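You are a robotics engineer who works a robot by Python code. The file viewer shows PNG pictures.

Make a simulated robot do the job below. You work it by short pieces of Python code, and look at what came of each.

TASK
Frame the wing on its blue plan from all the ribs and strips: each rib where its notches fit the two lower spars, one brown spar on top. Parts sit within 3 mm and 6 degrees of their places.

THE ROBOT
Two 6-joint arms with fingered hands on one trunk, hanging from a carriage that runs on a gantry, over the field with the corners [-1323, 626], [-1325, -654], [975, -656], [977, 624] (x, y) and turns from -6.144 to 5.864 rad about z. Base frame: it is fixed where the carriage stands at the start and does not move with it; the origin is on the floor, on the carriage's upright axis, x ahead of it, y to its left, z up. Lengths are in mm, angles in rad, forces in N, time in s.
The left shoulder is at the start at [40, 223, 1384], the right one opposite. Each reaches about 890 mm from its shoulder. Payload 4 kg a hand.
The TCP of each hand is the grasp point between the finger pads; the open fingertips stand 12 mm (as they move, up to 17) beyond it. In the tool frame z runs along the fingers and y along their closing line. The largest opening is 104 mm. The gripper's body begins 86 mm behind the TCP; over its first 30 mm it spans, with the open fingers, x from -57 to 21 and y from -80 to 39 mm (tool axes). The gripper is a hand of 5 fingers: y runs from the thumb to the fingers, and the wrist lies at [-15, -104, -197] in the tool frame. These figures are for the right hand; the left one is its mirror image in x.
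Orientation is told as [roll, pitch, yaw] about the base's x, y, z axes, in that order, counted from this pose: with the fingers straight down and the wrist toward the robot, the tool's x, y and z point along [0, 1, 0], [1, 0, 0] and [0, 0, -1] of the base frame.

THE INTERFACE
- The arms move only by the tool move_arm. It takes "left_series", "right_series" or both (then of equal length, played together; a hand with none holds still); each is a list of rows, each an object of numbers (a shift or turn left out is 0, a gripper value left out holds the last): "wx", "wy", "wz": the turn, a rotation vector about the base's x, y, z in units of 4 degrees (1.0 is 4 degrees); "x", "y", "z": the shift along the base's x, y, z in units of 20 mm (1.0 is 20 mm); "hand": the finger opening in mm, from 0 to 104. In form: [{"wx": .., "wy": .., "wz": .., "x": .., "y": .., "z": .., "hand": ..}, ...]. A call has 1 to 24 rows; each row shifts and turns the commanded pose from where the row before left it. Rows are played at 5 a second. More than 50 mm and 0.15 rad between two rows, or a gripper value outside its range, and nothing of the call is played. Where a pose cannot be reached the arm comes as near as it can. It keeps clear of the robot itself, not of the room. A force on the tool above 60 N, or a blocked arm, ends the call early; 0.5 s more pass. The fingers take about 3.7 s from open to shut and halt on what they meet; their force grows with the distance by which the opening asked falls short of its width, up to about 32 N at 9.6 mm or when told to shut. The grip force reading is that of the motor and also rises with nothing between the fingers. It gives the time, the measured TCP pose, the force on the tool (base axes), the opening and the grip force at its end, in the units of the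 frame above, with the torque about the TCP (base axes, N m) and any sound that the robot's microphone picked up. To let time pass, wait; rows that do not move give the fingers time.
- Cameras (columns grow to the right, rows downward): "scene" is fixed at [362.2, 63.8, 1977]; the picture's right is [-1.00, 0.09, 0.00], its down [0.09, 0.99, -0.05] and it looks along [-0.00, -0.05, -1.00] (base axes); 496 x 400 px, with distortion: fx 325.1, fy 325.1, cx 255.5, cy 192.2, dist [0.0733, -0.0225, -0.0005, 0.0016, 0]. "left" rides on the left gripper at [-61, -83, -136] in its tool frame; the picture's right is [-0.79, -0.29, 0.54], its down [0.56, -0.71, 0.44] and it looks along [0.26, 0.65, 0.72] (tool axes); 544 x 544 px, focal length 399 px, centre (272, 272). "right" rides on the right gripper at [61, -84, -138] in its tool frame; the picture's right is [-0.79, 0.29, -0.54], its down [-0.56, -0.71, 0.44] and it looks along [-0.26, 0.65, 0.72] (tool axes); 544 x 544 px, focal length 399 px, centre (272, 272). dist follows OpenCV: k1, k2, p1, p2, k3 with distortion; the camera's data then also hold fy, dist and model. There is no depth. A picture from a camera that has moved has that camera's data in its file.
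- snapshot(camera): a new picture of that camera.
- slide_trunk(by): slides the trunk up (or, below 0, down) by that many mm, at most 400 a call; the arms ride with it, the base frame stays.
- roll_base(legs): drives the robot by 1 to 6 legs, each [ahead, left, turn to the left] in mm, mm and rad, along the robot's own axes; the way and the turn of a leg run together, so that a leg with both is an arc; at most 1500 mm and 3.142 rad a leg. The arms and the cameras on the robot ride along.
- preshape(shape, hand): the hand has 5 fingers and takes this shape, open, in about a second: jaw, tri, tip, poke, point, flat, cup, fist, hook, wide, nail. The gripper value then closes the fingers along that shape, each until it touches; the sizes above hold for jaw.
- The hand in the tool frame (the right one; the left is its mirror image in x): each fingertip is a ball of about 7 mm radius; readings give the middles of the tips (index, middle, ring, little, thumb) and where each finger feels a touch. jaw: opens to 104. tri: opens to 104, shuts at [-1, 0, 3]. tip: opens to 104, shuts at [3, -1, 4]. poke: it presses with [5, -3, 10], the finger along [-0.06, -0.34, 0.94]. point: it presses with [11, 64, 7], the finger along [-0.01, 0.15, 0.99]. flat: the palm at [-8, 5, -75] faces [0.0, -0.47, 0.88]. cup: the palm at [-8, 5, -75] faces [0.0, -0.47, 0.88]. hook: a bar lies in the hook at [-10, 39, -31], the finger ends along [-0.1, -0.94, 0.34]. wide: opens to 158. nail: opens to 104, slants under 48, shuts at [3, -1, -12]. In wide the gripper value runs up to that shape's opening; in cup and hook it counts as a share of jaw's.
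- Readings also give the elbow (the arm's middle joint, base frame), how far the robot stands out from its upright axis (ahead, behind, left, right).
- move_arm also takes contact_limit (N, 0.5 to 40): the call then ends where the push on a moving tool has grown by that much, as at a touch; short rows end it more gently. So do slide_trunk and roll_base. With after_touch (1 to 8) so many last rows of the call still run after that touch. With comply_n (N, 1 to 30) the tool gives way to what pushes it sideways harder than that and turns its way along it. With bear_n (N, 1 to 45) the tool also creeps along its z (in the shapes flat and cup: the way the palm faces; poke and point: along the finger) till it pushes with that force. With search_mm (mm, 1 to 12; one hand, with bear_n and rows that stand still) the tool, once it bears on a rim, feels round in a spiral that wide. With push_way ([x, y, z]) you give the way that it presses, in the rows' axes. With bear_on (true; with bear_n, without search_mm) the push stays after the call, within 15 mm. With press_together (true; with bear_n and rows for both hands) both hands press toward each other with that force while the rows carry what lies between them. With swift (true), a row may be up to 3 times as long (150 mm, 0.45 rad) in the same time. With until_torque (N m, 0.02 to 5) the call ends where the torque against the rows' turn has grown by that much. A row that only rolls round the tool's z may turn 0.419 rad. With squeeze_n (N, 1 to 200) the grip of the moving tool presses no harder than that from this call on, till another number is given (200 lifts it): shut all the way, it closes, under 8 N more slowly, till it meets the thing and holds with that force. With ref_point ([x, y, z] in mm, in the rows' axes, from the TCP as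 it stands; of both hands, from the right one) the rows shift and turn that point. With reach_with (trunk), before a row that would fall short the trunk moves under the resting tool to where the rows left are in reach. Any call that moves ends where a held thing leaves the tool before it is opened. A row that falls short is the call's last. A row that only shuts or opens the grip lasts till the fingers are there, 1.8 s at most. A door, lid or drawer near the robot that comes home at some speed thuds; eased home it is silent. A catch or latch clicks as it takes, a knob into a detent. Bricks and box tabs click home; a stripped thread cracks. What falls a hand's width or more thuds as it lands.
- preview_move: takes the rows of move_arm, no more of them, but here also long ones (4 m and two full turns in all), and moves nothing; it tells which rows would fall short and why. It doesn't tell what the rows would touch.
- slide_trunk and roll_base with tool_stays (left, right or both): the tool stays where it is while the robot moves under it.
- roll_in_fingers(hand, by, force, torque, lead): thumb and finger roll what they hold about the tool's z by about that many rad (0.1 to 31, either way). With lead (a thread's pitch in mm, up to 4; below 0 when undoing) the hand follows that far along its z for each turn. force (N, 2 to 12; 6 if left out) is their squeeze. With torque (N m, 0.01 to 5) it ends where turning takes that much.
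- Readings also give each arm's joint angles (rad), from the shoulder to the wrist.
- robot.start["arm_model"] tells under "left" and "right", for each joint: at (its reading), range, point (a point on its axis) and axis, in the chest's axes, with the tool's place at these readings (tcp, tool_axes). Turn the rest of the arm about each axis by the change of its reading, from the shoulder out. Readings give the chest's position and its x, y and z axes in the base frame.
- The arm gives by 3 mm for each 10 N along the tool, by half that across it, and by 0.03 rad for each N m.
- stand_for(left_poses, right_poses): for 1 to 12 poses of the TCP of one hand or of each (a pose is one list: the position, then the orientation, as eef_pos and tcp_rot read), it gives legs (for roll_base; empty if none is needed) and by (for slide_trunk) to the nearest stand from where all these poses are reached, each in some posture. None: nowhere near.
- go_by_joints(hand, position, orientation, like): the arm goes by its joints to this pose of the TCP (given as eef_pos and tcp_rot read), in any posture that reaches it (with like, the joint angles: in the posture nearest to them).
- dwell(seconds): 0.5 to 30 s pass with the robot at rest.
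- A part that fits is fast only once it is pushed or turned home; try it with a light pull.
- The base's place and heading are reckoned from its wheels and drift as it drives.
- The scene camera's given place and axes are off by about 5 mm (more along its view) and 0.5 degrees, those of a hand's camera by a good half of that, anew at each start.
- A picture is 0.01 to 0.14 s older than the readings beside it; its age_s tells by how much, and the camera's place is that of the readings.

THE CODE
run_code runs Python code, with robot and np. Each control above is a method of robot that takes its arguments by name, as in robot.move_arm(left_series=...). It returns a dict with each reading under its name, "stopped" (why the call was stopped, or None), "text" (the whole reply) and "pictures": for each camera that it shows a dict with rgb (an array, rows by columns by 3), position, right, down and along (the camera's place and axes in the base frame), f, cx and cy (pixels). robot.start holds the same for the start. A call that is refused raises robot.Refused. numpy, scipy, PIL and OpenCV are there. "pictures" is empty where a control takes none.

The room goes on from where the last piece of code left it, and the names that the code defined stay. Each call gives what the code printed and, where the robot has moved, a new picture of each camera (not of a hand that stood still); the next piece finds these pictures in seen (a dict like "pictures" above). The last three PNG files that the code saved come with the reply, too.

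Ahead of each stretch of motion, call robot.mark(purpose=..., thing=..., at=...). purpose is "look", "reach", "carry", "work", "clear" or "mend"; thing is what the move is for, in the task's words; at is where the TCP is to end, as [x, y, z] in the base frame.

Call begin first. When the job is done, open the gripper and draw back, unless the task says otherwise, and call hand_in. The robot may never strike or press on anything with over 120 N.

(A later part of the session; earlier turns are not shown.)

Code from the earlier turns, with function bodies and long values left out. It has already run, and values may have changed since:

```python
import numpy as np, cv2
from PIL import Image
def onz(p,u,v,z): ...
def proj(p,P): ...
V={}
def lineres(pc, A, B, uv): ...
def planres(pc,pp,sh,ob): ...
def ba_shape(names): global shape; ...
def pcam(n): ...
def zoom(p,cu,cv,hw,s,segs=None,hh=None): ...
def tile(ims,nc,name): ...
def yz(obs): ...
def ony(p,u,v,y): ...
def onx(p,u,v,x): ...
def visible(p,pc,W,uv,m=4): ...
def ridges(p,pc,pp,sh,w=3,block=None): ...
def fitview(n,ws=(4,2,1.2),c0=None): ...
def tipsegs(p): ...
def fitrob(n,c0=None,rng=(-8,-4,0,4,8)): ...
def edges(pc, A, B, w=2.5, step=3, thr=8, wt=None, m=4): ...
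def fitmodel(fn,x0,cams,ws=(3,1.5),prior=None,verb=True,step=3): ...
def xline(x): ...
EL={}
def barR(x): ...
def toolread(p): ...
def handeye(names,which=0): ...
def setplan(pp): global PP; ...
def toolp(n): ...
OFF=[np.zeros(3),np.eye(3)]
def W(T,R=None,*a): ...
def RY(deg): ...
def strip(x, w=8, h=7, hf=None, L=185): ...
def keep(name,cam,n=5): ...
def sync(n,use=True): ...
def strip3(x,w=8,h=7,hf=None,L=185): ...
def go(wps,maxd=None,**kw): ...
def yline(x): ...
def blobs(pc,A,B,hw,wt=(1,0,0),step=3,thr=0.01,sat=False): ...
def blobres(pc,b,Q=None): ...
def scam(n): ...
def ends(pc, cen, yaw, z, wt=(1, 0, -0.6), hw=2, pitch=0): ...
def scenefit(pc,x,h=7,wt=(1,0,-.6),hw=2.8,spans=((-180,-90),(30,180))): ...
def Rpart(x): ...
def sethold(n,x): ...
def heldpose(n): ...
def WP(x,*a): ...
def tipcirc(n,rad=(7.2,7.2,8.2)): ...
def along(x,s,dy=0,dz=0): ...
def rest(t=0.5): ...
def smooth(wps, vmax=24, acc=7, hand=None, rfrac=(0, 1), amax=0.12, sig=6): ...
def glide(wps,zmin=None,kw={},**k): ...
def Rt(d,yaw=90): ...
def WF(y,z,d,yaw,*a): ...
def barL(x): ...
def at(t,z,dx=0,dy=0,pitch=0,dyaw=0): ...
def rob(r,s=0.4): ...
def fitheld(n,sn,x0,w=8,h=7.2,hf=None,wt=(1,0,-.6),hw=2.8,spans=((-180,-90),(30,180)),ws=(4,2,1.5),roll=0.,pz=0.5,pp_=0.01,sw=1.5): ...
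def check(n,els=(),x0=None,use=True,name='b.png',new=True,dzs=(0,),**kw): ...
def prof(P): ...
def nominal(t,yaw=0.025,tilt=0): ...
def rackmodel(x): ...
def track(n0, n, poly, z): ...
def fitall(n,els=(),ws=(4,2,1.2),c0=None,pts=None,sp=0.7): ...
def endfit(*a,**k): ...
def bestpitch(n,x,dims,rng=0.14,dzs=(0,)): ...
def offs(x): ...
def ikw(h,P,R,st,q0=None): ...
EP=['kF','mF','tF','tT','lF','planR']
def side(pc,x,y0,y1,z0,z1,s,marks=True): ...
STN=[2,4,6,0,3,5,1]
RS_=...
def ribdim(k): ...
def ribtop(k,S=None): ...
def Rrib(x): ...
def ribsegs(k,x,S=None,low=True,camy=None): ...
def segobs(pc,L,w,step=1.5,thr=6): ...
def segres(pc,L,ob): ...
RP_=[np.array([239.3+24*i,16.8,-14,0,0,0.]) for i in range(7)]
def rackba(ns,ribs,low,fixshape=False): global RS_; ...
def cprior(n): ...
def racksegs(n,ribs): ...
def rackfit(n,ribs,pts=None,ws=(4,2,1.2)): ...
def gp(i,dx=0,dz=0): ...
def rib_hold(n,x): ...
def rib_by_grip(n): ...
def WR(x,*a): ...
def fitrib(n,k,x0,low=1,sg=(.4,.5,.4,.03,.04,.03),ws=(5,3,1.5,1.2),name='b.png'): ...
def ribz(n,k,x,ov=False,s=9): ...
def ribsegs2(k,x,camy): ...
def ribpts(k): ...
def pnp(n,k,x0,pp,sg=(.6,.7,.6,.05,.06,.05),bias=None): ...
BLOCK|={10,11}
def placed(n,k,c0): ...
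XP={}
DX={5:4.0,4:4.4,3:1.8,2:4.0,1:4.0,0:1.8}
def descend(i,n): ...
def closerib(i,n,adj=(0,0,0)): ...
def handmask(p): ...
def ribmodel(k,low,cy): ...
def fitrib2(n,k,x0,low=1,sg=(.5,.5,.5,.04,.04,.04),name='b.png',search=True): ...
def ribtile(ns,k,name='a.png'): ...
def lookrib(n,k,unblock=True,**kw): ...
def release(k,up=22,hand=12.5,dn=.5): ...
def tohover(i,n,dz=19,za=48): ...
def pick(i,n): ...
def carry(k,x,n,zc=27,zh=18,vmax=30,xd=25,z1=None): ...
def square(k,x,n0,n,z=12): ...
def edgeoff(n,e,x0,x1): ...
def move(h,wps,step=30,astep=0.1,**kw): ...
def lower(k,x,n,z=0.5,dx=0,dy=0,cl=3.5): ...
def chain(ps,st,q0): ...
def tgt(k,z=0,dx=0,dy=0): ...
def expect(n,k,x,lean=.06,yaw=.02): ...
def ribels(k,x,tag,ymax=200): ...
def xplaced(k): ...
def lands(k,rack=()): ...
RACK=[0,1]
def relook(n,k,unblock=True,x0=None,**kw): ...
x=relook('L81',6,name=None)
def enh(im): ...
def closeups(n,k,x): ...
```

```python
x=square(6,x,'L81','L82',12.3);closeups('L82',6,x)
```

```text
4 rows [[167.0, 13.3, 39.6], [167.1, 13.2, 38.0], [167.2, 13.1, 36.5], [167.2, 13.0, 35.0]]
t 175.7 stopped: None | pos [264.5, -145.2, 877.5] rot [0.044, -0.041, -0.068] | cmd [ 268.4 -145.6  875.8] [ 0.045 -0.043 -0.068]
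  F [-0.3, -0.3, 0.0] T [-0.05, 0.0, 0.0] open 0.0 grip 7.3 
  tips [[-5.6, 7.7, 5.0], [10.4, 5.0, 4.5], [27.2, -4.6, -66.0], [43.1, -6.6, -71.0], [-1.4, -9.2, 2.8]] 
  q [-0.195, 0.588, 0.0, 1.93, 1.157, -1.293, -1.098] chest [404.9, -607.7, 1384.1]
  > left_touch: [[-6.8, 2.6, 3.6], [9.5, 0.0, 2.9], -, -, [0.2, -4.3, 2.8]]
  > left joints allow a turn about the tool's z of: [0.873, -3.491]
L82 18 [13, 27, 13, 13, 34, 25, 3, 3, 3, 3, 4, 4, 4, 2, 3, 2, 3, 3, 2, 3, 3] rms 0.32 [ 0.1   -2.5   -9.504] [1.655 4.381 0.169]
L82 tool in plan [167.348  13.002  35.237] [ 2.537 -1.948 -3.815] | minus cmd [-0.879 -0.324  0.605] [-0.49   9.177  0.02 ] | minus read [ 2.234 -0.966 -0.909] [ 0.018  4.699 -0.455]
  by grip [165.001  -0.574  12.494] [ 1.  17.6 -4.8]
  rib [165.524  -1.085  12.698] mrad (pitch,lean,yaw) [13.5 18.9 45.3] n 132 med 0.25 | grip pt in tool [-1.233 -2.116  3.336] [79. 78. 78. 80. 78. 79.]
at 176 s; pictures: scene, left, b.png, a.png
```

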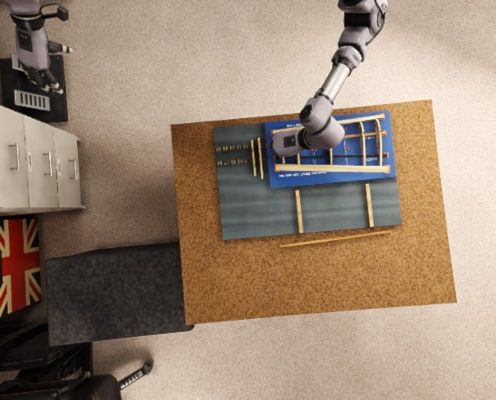

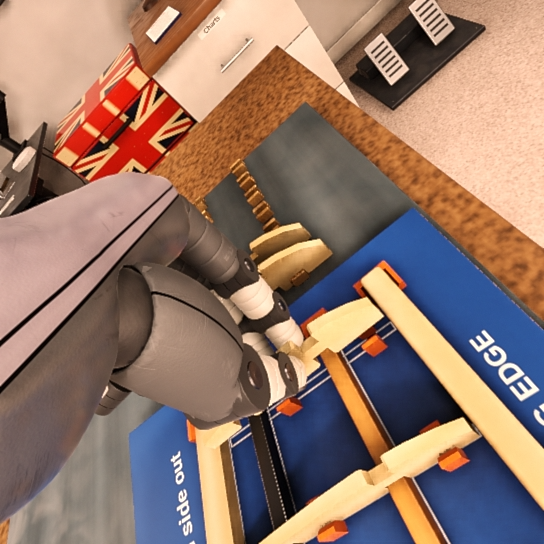

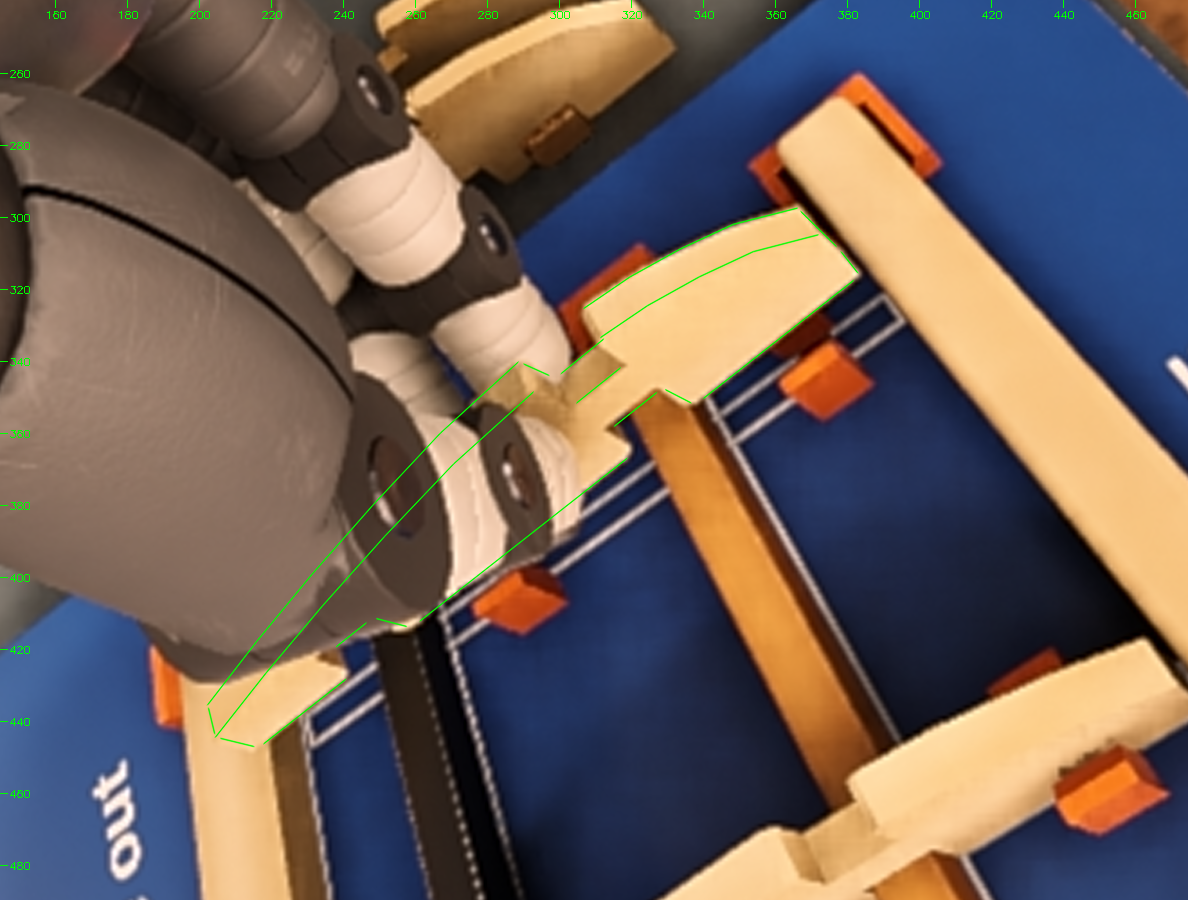

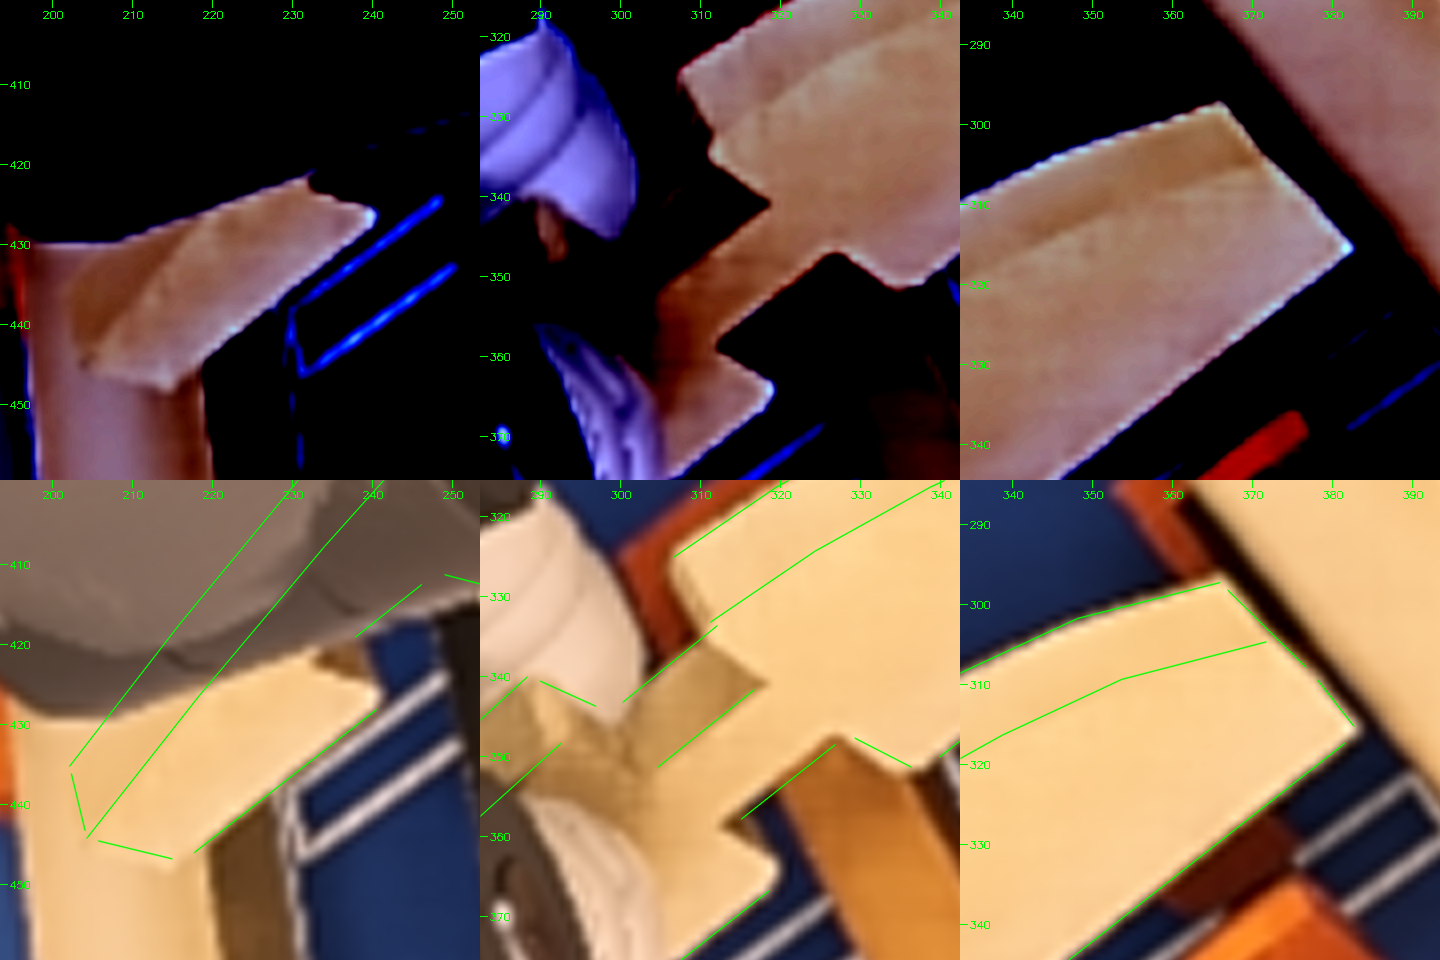

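```python
x=square(6,x,'L82','L83',10.8);closeups('L83',6,x)
```

```text
3 rows [[167.4, 13.3, 34.3], [167.4, 13.3, 34.2], [167.4, 13.7, 33.2], [167.4, 13.7, 33.2]]
t 176.8 stopped: None | pos [263.3, -144.1, 875.6] rot [0.03, -0.049, -0.107] | cmd [ 268.4 -145.   873.7] [ 0.032 -0.048 -0.113]
  F [-0.2, 0.4, -0.2] T [0.01, 0.02, 0.02] open 0.0 grip 8.3 
  tips [[-5.6, 7.7, 5.0], [10.4, 5.0, 4.5], [27.2, -4.6, -66.0], [43.1, -6.6, -71.0], [-1.4, -9.2, 2.8]] 
  q [-0.169, 0.588, 0.0, 1.897, 1.192, -1.33, -1.141] chest [404.9, -607.7, 1384.1]
  > left_touch: [[-7.0, 1.6, 3.7], [8.6, -0.2, 2.9], -, -, [-0.4, -3.7, 3.9]]
  > left joints allow a turn about the tool's z of: [0.873, -3.491]
L83 9 [13, 24, 13, 12, 34, 28, 3, 3, 3, 3, 4, 4, 4, 2, 3, 1, 3, 3, 1, 3, 3] rms 0.37 [ -1.49   -3.205 -10.976] [1.505 4.923 0.622]
L83 tool in plan [166.847  13.635  33.568] [ 1.756 -2.446 -6.08 ] | minus cmd [-1.412 -0.341  1.022] [-1.067  5.578  5.185] | minus read [ 2.509 -1.041  0.312] [ 0.37   4.593 -0.96 ]
  by grip [164.622  -0.692  11.217] [-0.6 11.4  5.2]
  rib [164.363  -0.255  11.033] mrad (pitch,lean,yaw) [38.8  8.1  9.6] n 128 med 0.24 | grip pt in tool [-1.578 -2.44   2.981] [78. 78. 78. 74. 74. 78.]
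at 177 s; pictures: scene, b.png, a.png
```

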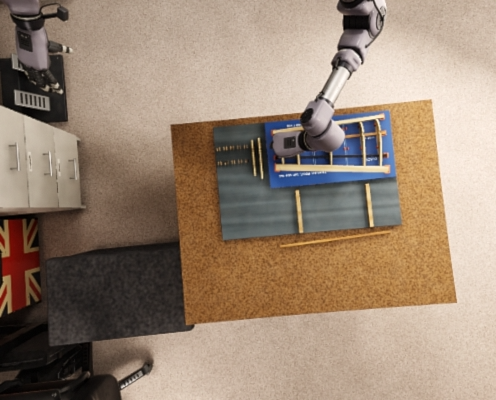

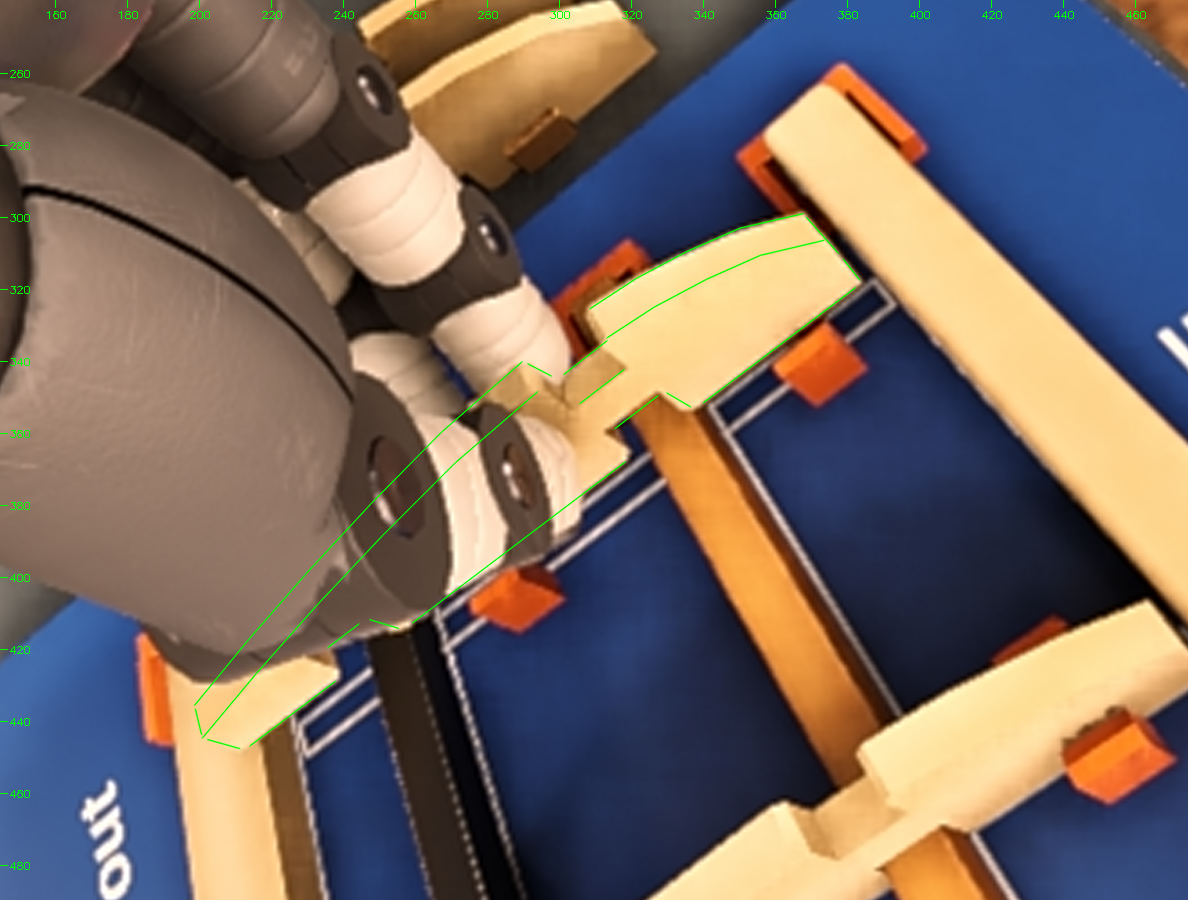

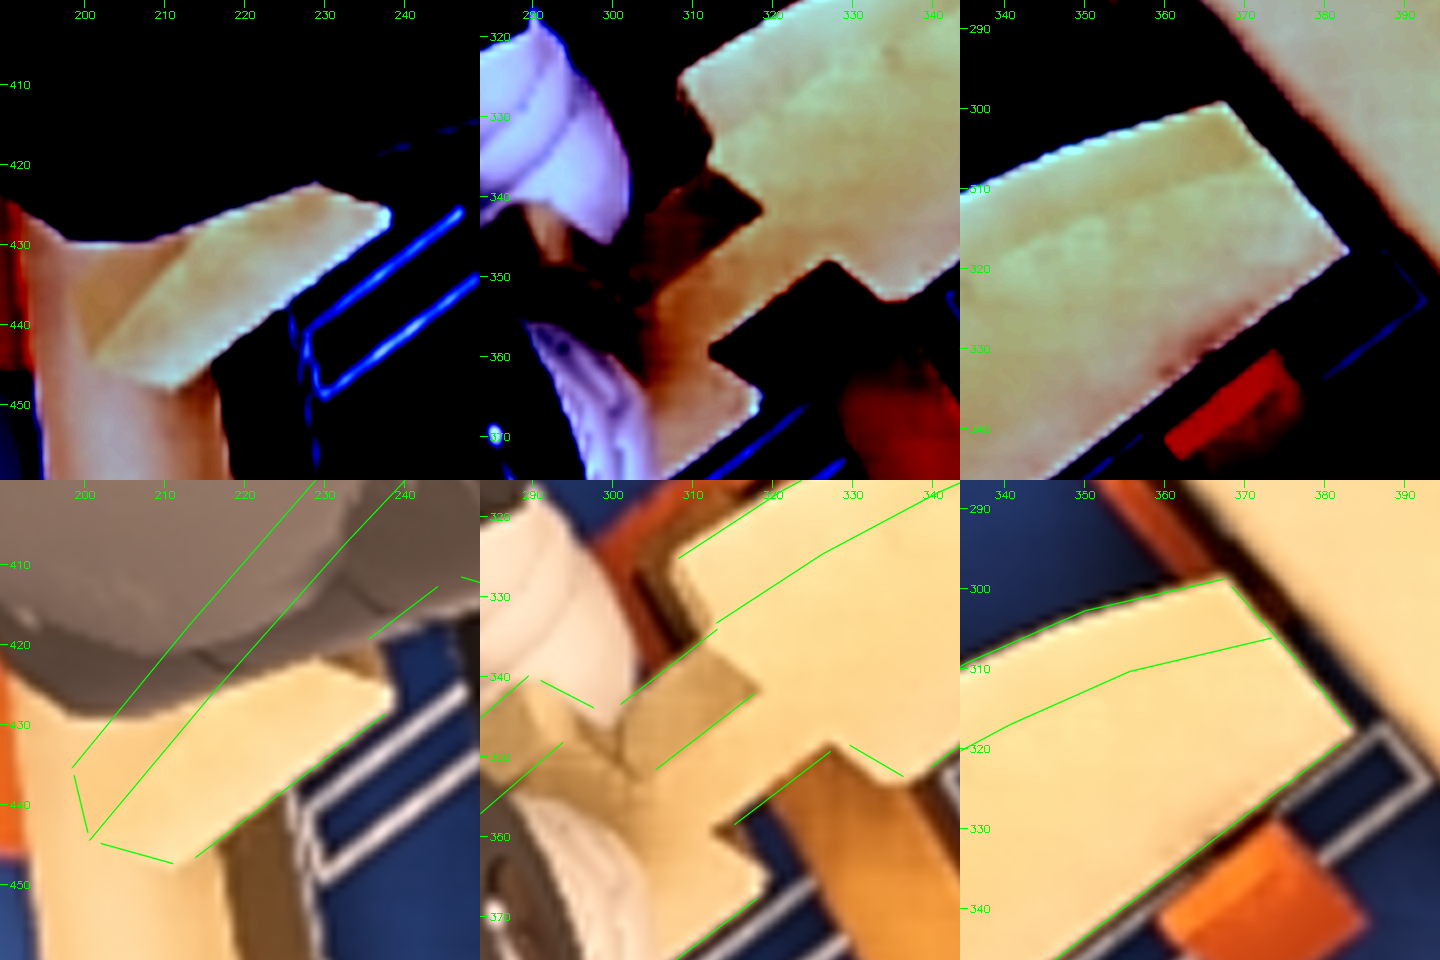

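```python
rib_hold('L83',x)
t1=tgt(6,9,-.2);t1[3:]=[.008,x[4],.006];t2=t1.copy();t2[2]=0.6;t2[3]=.002
go([WR(t1,None,2.5),WR(t2,None,2.8)],maxd=14,contact_limit=3.5)
x=lookrib('L84',6,False,low=0,sg=(.4,.4,.4,.03,.015,.03));closeups('L84',6,x)
```

```text
to plan [168.7  14.3  30.1] delta [ 0.5  0.3 -2.5]
  to plan [168.7  14.4  21.6] delta [-0.   0.1 -8.5]
t 178.3 stopped: stopped in row 5 (left hand): the force on the tool changed by as much as was asked; the commanded pose now lies on the row's line, as far along as the tool got | pos [266.0, -143.9, 871.6] rot [0.003, -0.048, -0.115] | cmd [ 268.9 -144.7  869.7] [ 0.001 -0.052 -0.115]
  F [-0.4, 0.6, -0.2] T [0.02, -0.02, 0.02] open 2.1 grip 7.5 
  tips [[-6.3, 6.5, 3.5], [10.4, 5.0, 4.5], [27.2, -4.6, -66.0], [43.1, -6.6, -71.0], [-0.3, -9.0, 2.4]] 
  q [-0.145, 0.572, 0.0, 1.866, 1.196, -1.365, -1.152] chest [404.8, -607.7, 1384.1]
  > left_touch: [[-6.6, 2.0, 3.9], [8.6, -0.3, 3.3], -, -, [0.2, -4.5, 3.2]]
  > left joints allow a turn about the tool's z of: [0.698, -3.491]
  > stopped in row 5 (left hand): the force on the tool changed by as much as was asked; the commanded pose now lies on the row's line, as far along as the tool got
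L84 0 [13, 25, 15, 12, 29, 28, 3, 3, 3, 3, 4, 4, 4, 1, 3, 1, 3, 3, 1, 3, 3] rms 0.29 [ 0.796 -4.183 -8.394] [2.706 4.721 0.489]
L84 tool in plan [167.536  14.098  28.955] [ 0.237 -2.596 -6.439] | minus cmd [-1.207 -0.186  0.42 ] [4.219 5.87  1.203] | minus read [ 2.404 -1.882 -1.234] [ 0.245  2.224 -0.365]
  by grip [164.94   -0.368   6.799] [12.2  8.4  2. ]
  rib [164.398   0.122   6.729] mrad (pitch,lean,yaw) [35.5 27.6 -3.4] n 79 med 0.23 | grip pt in tool [-1.548 -2.536  2.751] [47. 37. 47. 47. 37. 38.]
at 179 s; pictures: scene, left, b.png, a.png
```

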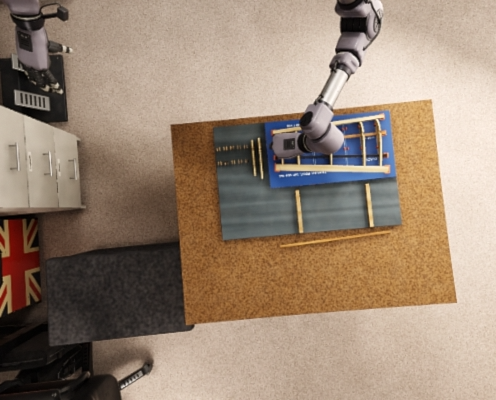

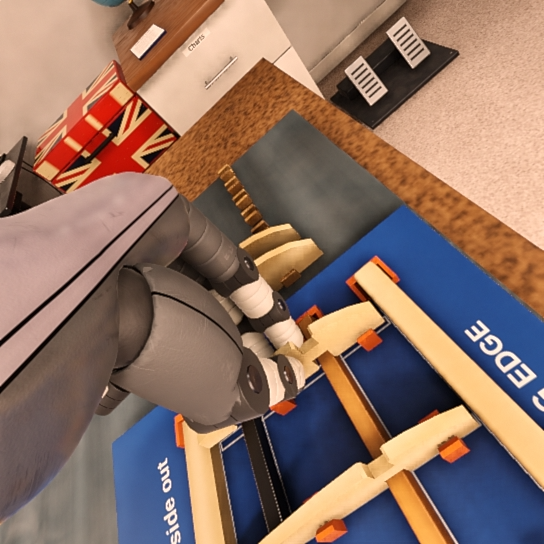

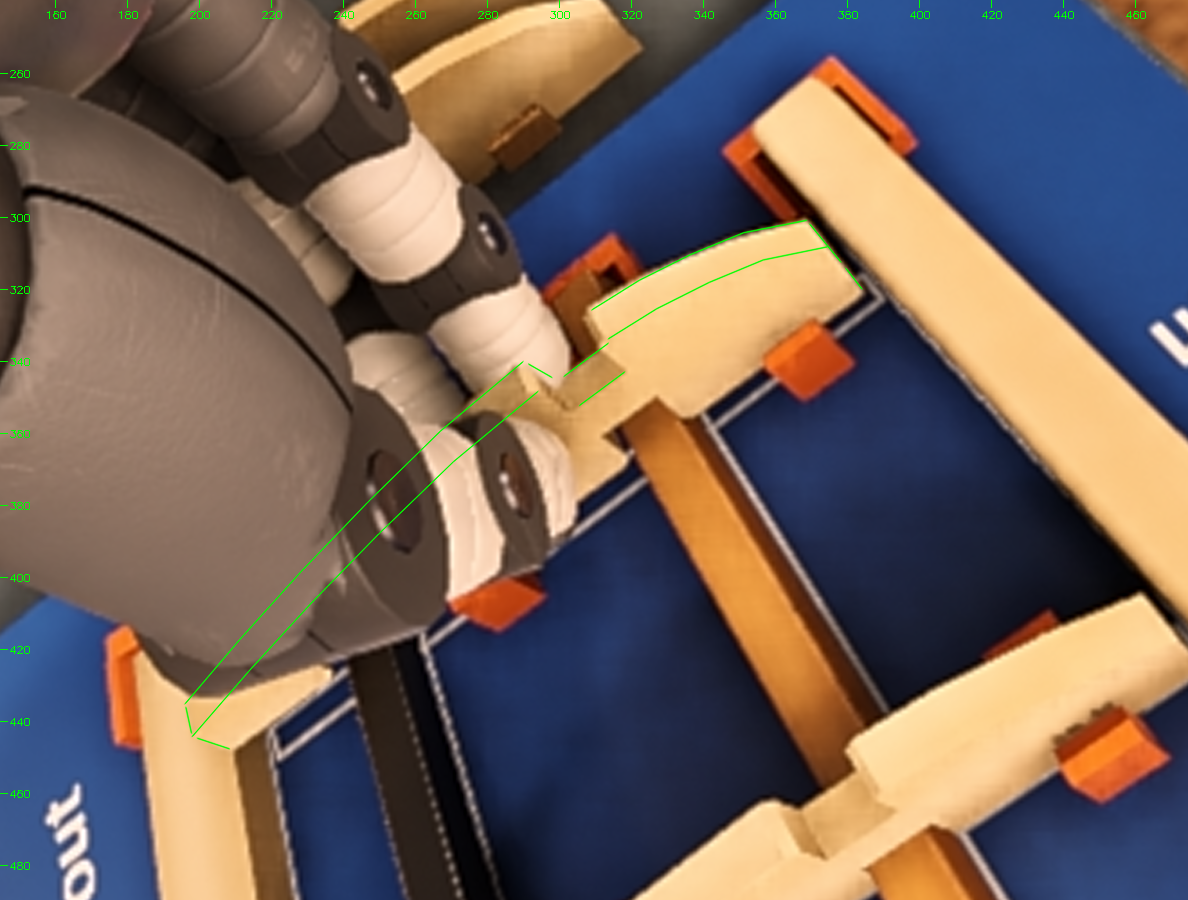

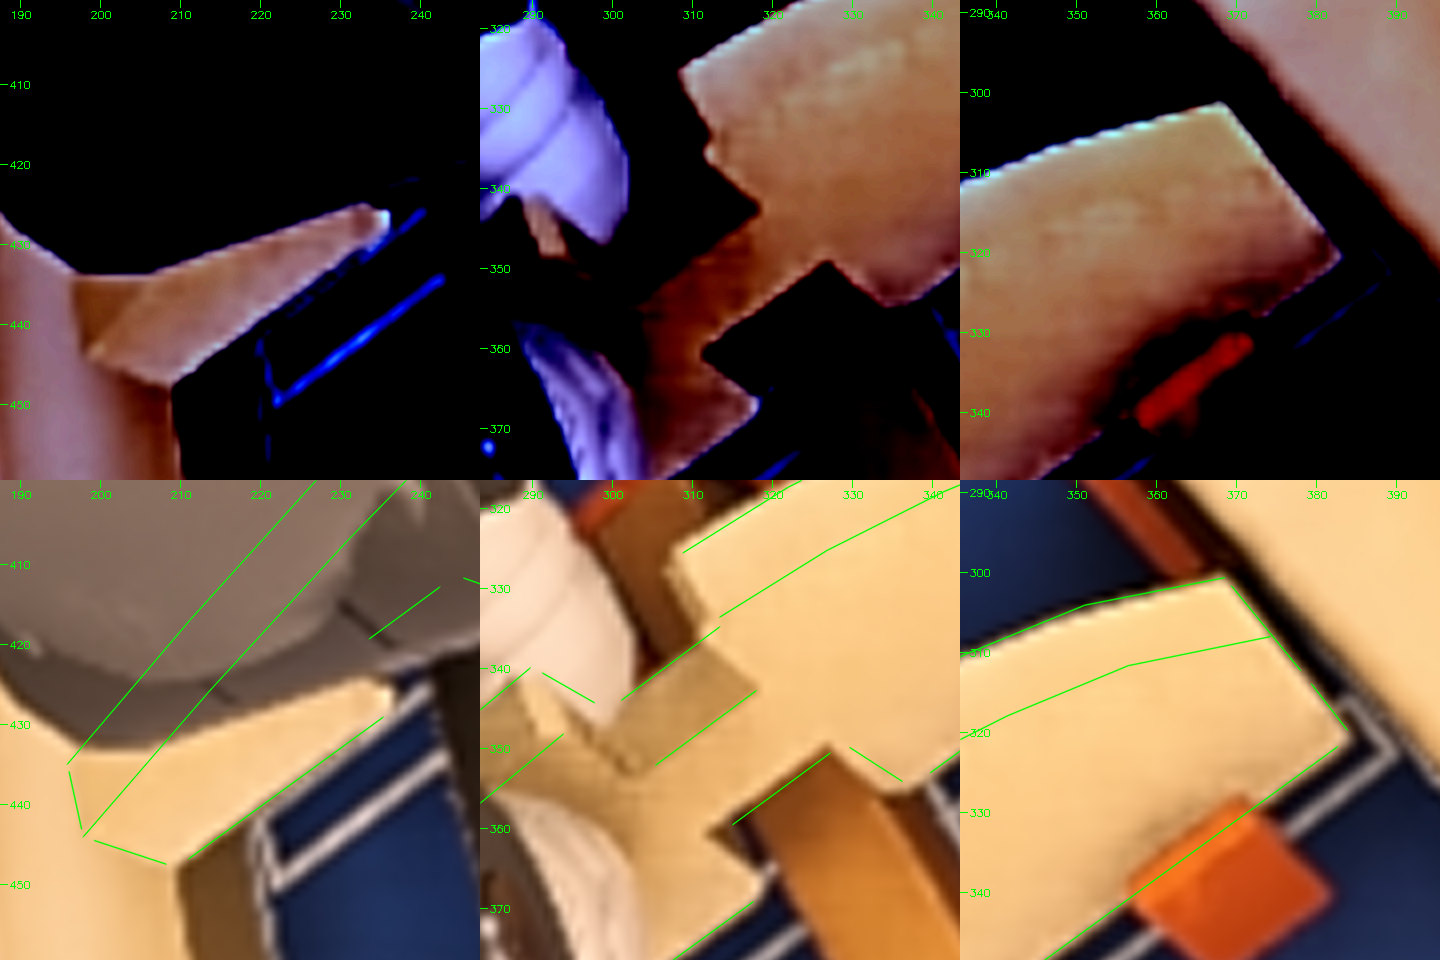

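```python
rib_hold('L84',x)
t1=x.copy();t1[1]-=1.1;t2=t1.copy();t2[1]-=.3;t2[2]=4.5;t2[3]=.02;t3=t2.copy();t3[2]=.7;t3[3]=.005
go([WR(t1,None,2.5),WR(t2,None,2.8),WR(t3,None,2.5)],maxd=14,contact_limit=3.5)
x=lookrib('L85',6,False,low=0,sg=(.4,.4,.4,.03,.015,.03));closeups('L85',6,x)
```

```text
to plan [168.7  13.2  28.5] delta [-0.  -1.1  0. ]
  to plan [168.7  13.2  26.1] delta [-0.   0.  -2.4]
  to plan [168.7  13.6  22.1] delta [-0.   0.3 -4. ]
t 179.7 stopped: None | pos [265.2, -145.4, 864.2] rot [-0.031, -0.056, -0.112] | cmd [ 268.9 -145.4  863.2] [-0.03  -0.055 -0.113]
  F [-0.8, 0.2, 1.0] T [0.02, 0.01, 0.01] open 2.1 grip 8.2 
  tips [[-6.3, 6.5, 3.5], [10.4, 5.0, 4.5], [27.2, -4.6, -66.0], [43.1, -6.6, -71.0], [-0.3, -9.0, 2.4]] 
  q [-0.126, 0.559, 0.0, 1.826, 1.208, -1.391, -1.159] chest [404.9, -607.7, 1384.1]
  > left_touch: [[-7.5, 3.2, 3.3], [9.3, -0.3, 3.3], -, -, [0.2, -4.0, 3.1]]
  > left joints allow a turn about the tool's z of: [0.698, -3.491]
L85 0 [5, 2, 16, 12, 35, 26, 3, 3, 3, 3, 4, 4, 4, 1, 3, 3, 3, 3, 3] rms 0.31 [ 0.65  -2.866 -9.941] [1.754 4.395 0.443]
L85 tool in plan [167.389  12.493  22.681] [-1.783 -2.928 -6.308] | minus cmd [-1.349 -1.065  0.612] [-0.888  3.977  1.394] | minus read [ 1.749 -1.54  -0.384] [-0.005  3.619 -0.433]
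  by grip [164.301  -2.268   0.962] [-0.1 25.7 -3.3]
  rib [163.982  -1.924   1.034] mrad (pitch,lean,yaw) [ 6.2 38.6  1.1] n 85 med 0.25 | grip pt in tool [-1.342 -2.684  2.588] [61. 61. 61. 61. 61. 61.]
at 180 s; pictures: scene, left, b.png, a.png
```

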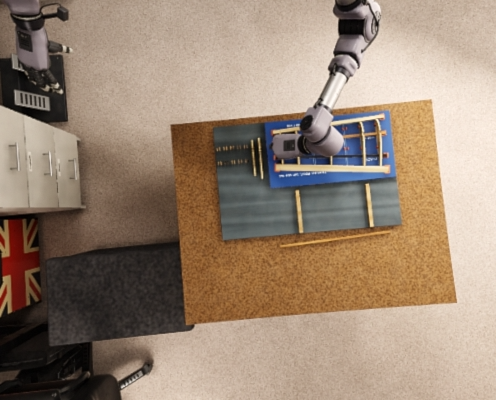

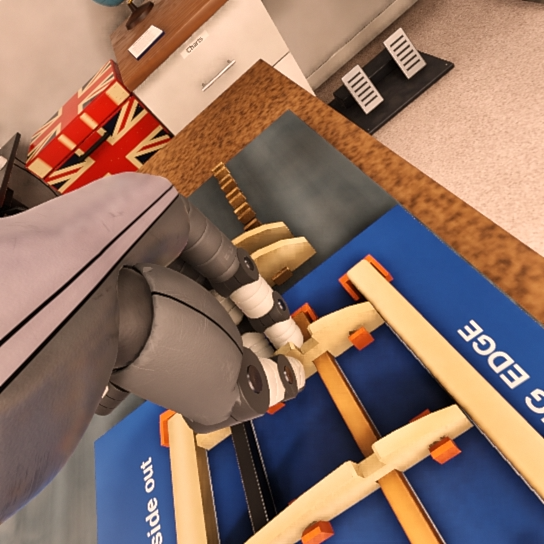

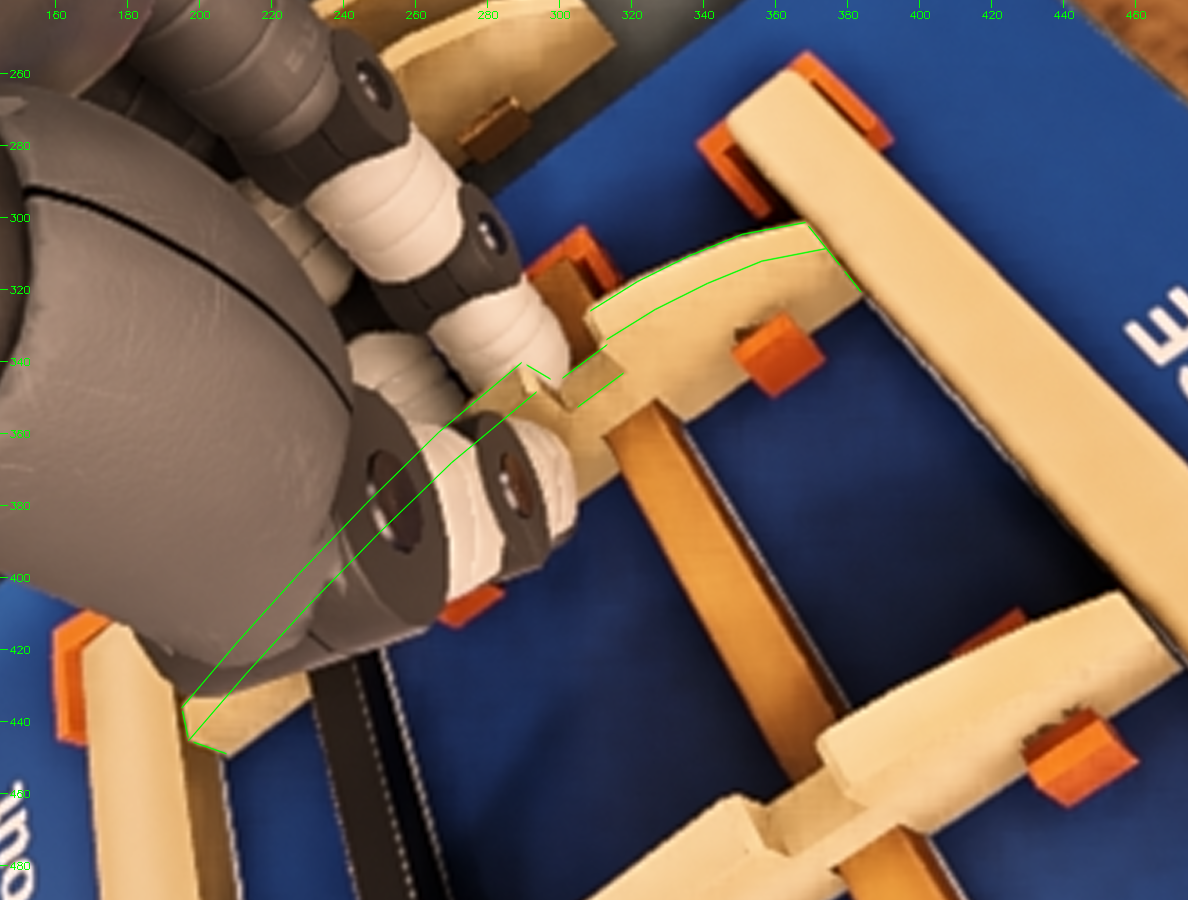

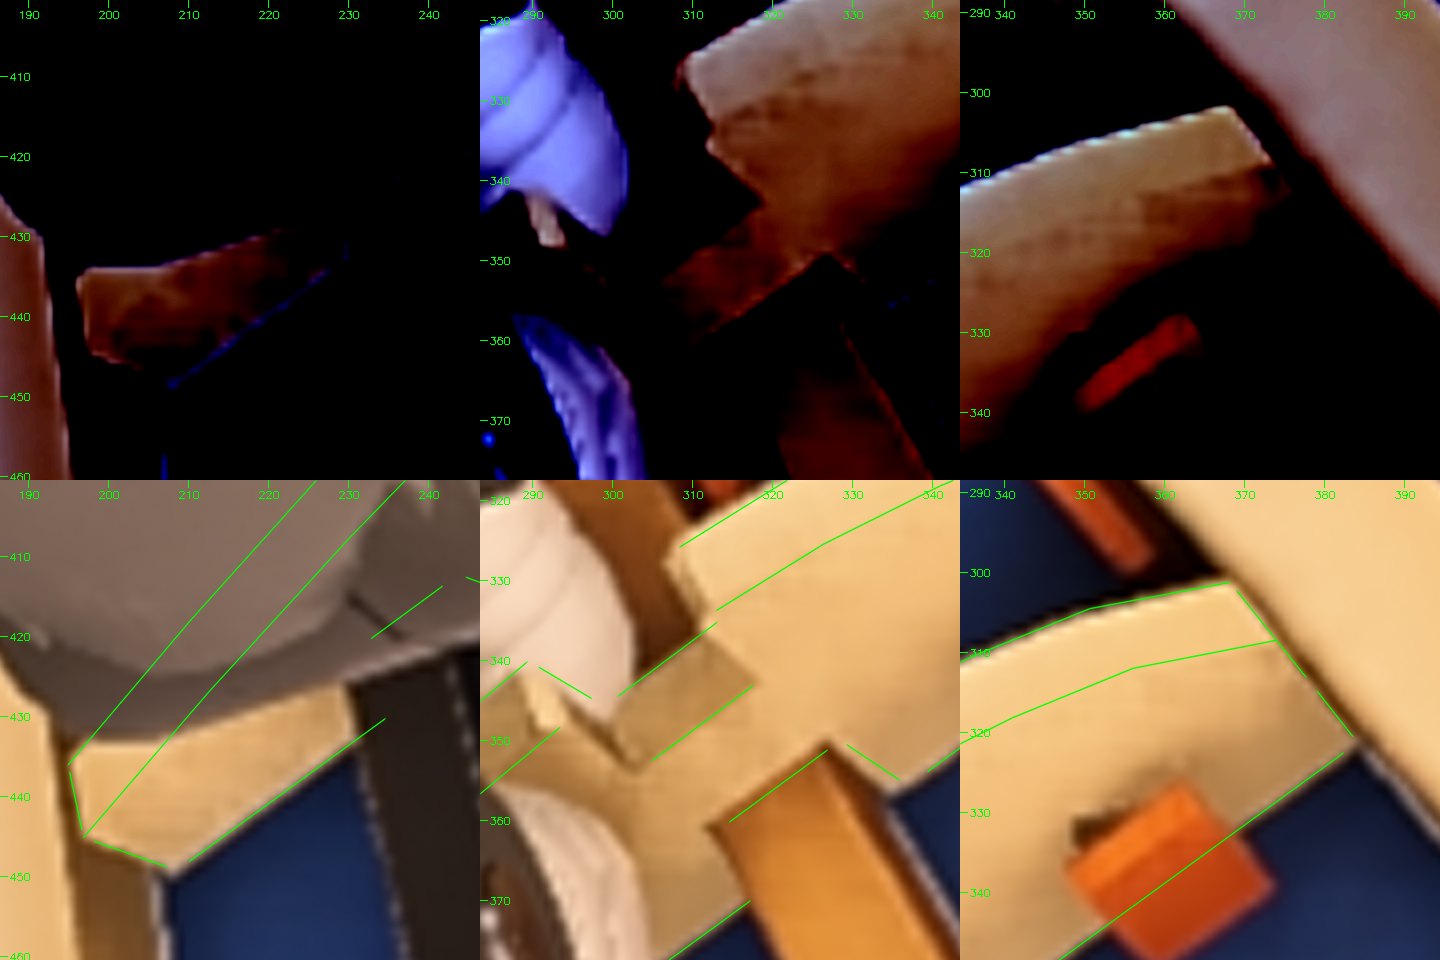

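```python
def placed(n,k,els=None):
    keep(n,'left',5);fitall(n,els or lands(k,RACK if k>=5 else ()),c0=cprior(n),sp=1.5,ws=(6,4,2,1.2));sync(n)
    pc=pcam(n);x0=tgt(k,0,0,0);x=fitrib(n,k,x0,low=0,sg=(1,1,.7,.01,.05,.02),name=None,ws=(4,2,1.5,1.2))
    u,v=proj(pc,[x[:3]+[0,25,10]])[0];Image.fromarray(zoom(pc,u,v,165,3.6,ribsegs(k,x,None,1,pc['position'][1]),hh=125)).save('b.png')
    xk=(k-3)*55;print({e:edgeoff(n,e,xk-35,xk-8) for e in EP[:5]});return x
release(6,up=22,dn=.6);XP[6]=placed('L86',6,[e for e in lands(6,RACK) if e not in('kF','mF')])
```

```text
t 182.2 stopped: None | pos [265.5, -145.4, 887.5] rot [-0.031, -0.056, -0.112] | cmd [ 268.9 -145.4  885.2] [-0.03  -0.055 -0.113]
  F [0.5, 0.3, 0.9] T [-0.03, -0.02, 0.02] open 12.6 grip 0.1 
  tips [[-7.8, 13.2, 3.8], [10.0, 12.8, 4.4], [26.2, -7.7, -55.3], [42.8, -9.6, -61.7], [-0.3, -14.4, 2.9]] 
  q [-0.138, 0.606, 0.0, 1.894, 1.239, -1.393, -1.096] chest [404.9, -607.7, 1384.1]
  > left joints allow a turn about the tool's z of: [0.698, -3.316]
L86 0 [13, 13, 28, 30, 3, 3, 3, 3, 4, 4, 4, 1, 3, 1, 3, 3, 2, 3] rms 0.26 [-0.701 -2.946 -9.658] [2.88  4.493 0.568]
L86 tool in plan [167.546  12.447  45.483] [-1.873 -2.755 -6.37 ] | minus cmd [-1.191 -1.11   1.414] [-2.121  7.15   0.235] | minus read [ 2.11  -1.107 -0.322] [-0.807  4.81  -1.379]
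  rib [163.325  -1.862   0.494] turn mrad (pitch,lean,yaw) [ 5.5 47.4 -0.6] n 52 med 0.2 | grip pt in tool [-0.529 -4.431 25.886]
{'kF': (np.float64(-0.89), 18), 'mF': (np.float64(-1.29), 18), 'tF': (np.float64(0.02), 14), 'tT': (np.float64(-0.07), 18), 'lF': (np.float64(1.19), 18)}
at 182 s; pictures: scene, left, b.png
```

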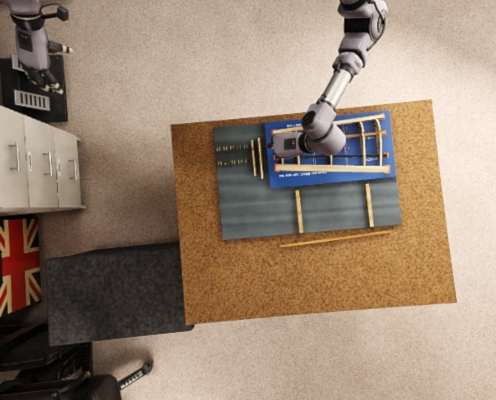

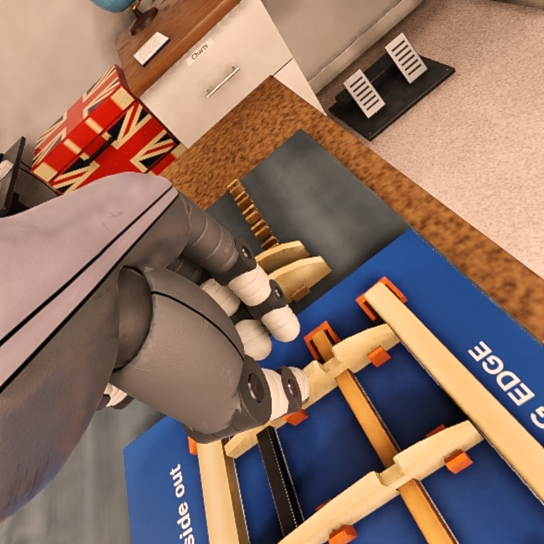

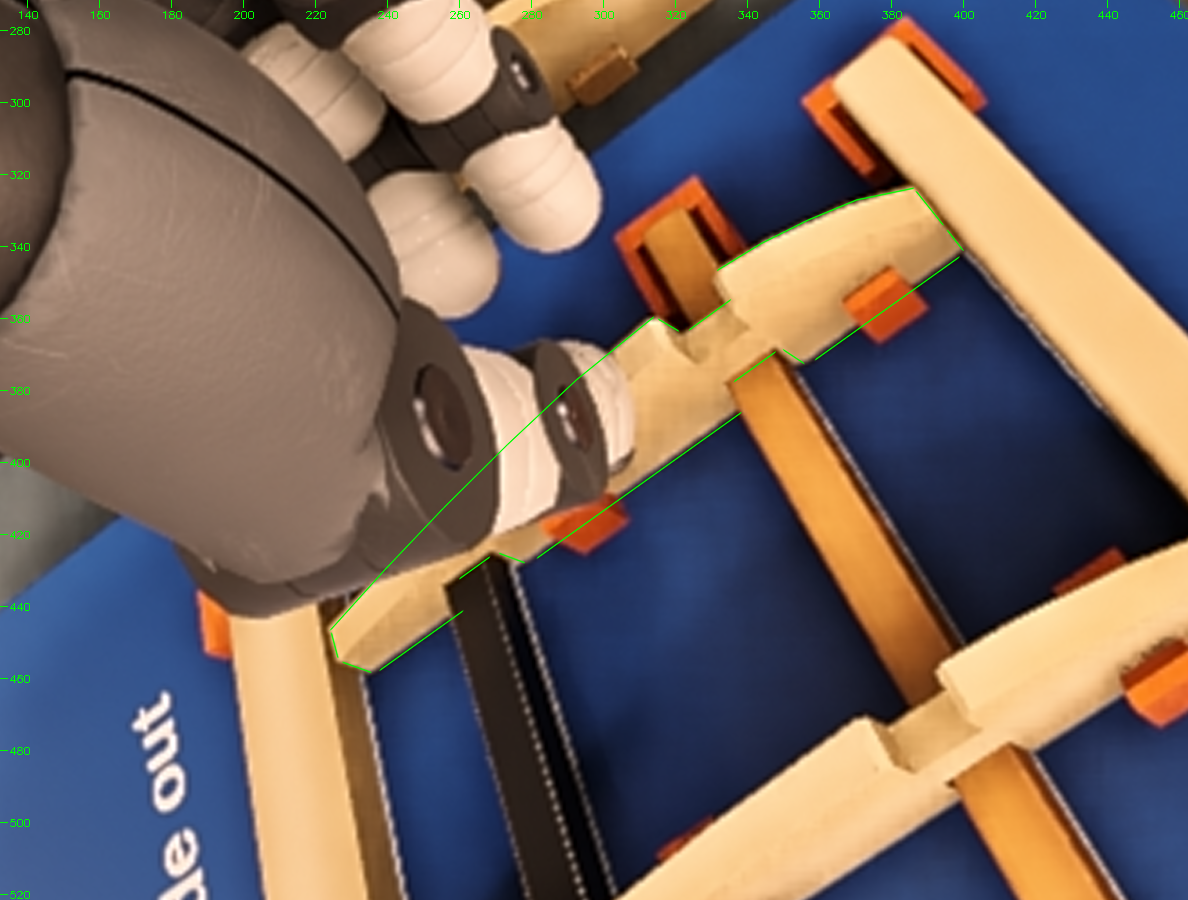

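```python
for n,pts in(('L76',[(300,512),(500,415),(470,235),(380,140),(137,450)]),('L63',[(500,300),(420,220),(122,450),(124,520)])):
    print([onz(pcam(n),u,v,0).round(1).tolist() for u,v in pts])
Image.fromarray(V['L76']['rgb'].astype(np.uint8)).resize((1088,1088),Image.BICUBIC).save('a.png')
```

```text
[[-213.7, 53.6, 0.0], [-217.0, -41.5, 0.0], [-141.5, -81.0, 0.0], [-41.8, -84.3, 0.0], [-138.4, 151.3, 0.0]]
[[92.4, -75.8, 0.0], [152.3, -76.2, 0.0], [145.8, 151.9, 0.0], [105.1, 153.3, 0.0]]
at 182 s; pictures: a.png
```

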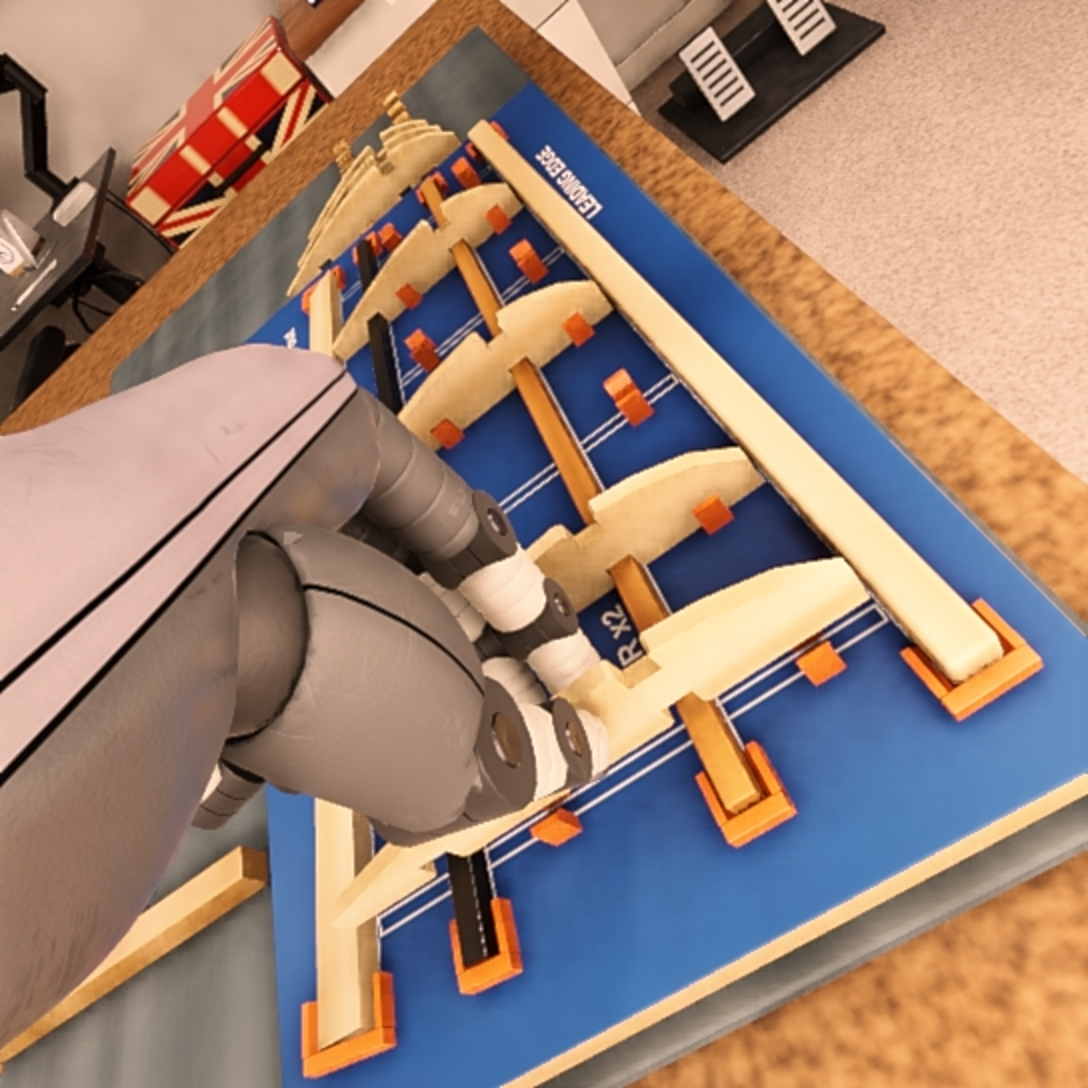

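```python
def blueedge(pc,A,B,w=10,step=4):
    best=[]
    for s in(1,-1):
        u=edges(pc,A,B,w,step,5,[-s*.7,0,s*.7]);best.append(u)
    return max(best,key=len)
for nm,A,B,ax in(('planF',[-205,-78,0],[205,-78,0],1),('planB',[-205,152,0],[205,152,0],1),('planL',[-214.3,-70,0],[-214.3,145,0],0)):
    for n in('L54','L55','L58','L62','L63','L68','L69','L75','L76','L81','L86'):
        pc=pcam(n);A_=np.array(A,float);B_=np.array(B,float)
        if ax==1:A_[0]=max(-205,toolp(n)[0][0]-70);B_[0]=min(208,toolp(n)[0][0]+120)
        elif n not in('L75','L76'):continue
        u=blueedge(pc,A_,B_,8)
        if len(u)>4:
            P=np.array([onz(pc,a,b,0) for a,b in u]);print(nm,n,len(u),np.percentile(P[:,ax],[25,50,75]).round(2))
```

```text
planF L54 36 [-77.06 -76.99 -76.93]
planF L55 34 [-76.8  -76.76 -76.68]
planF L58 34 [-77.15 -77.07 -77.  ]
planF L62 32 [-77.35 -77.29 -77.2 ]
planF L63 33 [-77.42 -77.34 -77.27]
planF L68 36 [-77.31 -77.26 -77.18]
planF L69 38 [-77.6  -77.49 -77.42]
planF L75 35 [-77.68 -77.63 -77.52]
planF L76 36 [-77.57 -77.53 -77.45]
planF L81 19 [-77.82 -77.76 -77.64]
planF L86 20 [-78.04 -77.96 -77.85]
planB L54 15 [152.55 152.62 152.76]
planB L55 15 [152.62 152.74 152.89]
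planB L58 15 [152.41 152.48 152.63]
planB L62 16 [152.26 152.41 152.54]
planB L63 16 [152.29 152.4  152.6 ]
planB L68 15 [152.27 152.28 152.37]
planB L69 16 [152.27 152.33 152.39]
planB L75 15 [152.42 152.45 152.5 ]
planB L76 15 [152.45 152.5  152.57]
planB L81 15 [152.46 152.55 152.62]
planB L86 12 [152.15 152.25 152.38]
planL L75 35 [-215.16 -215.14 -215.12]
planL L76 33 [-215.09 -215.06 -215.05]
at 182 s; pictures: none, as the robot has not moved
```

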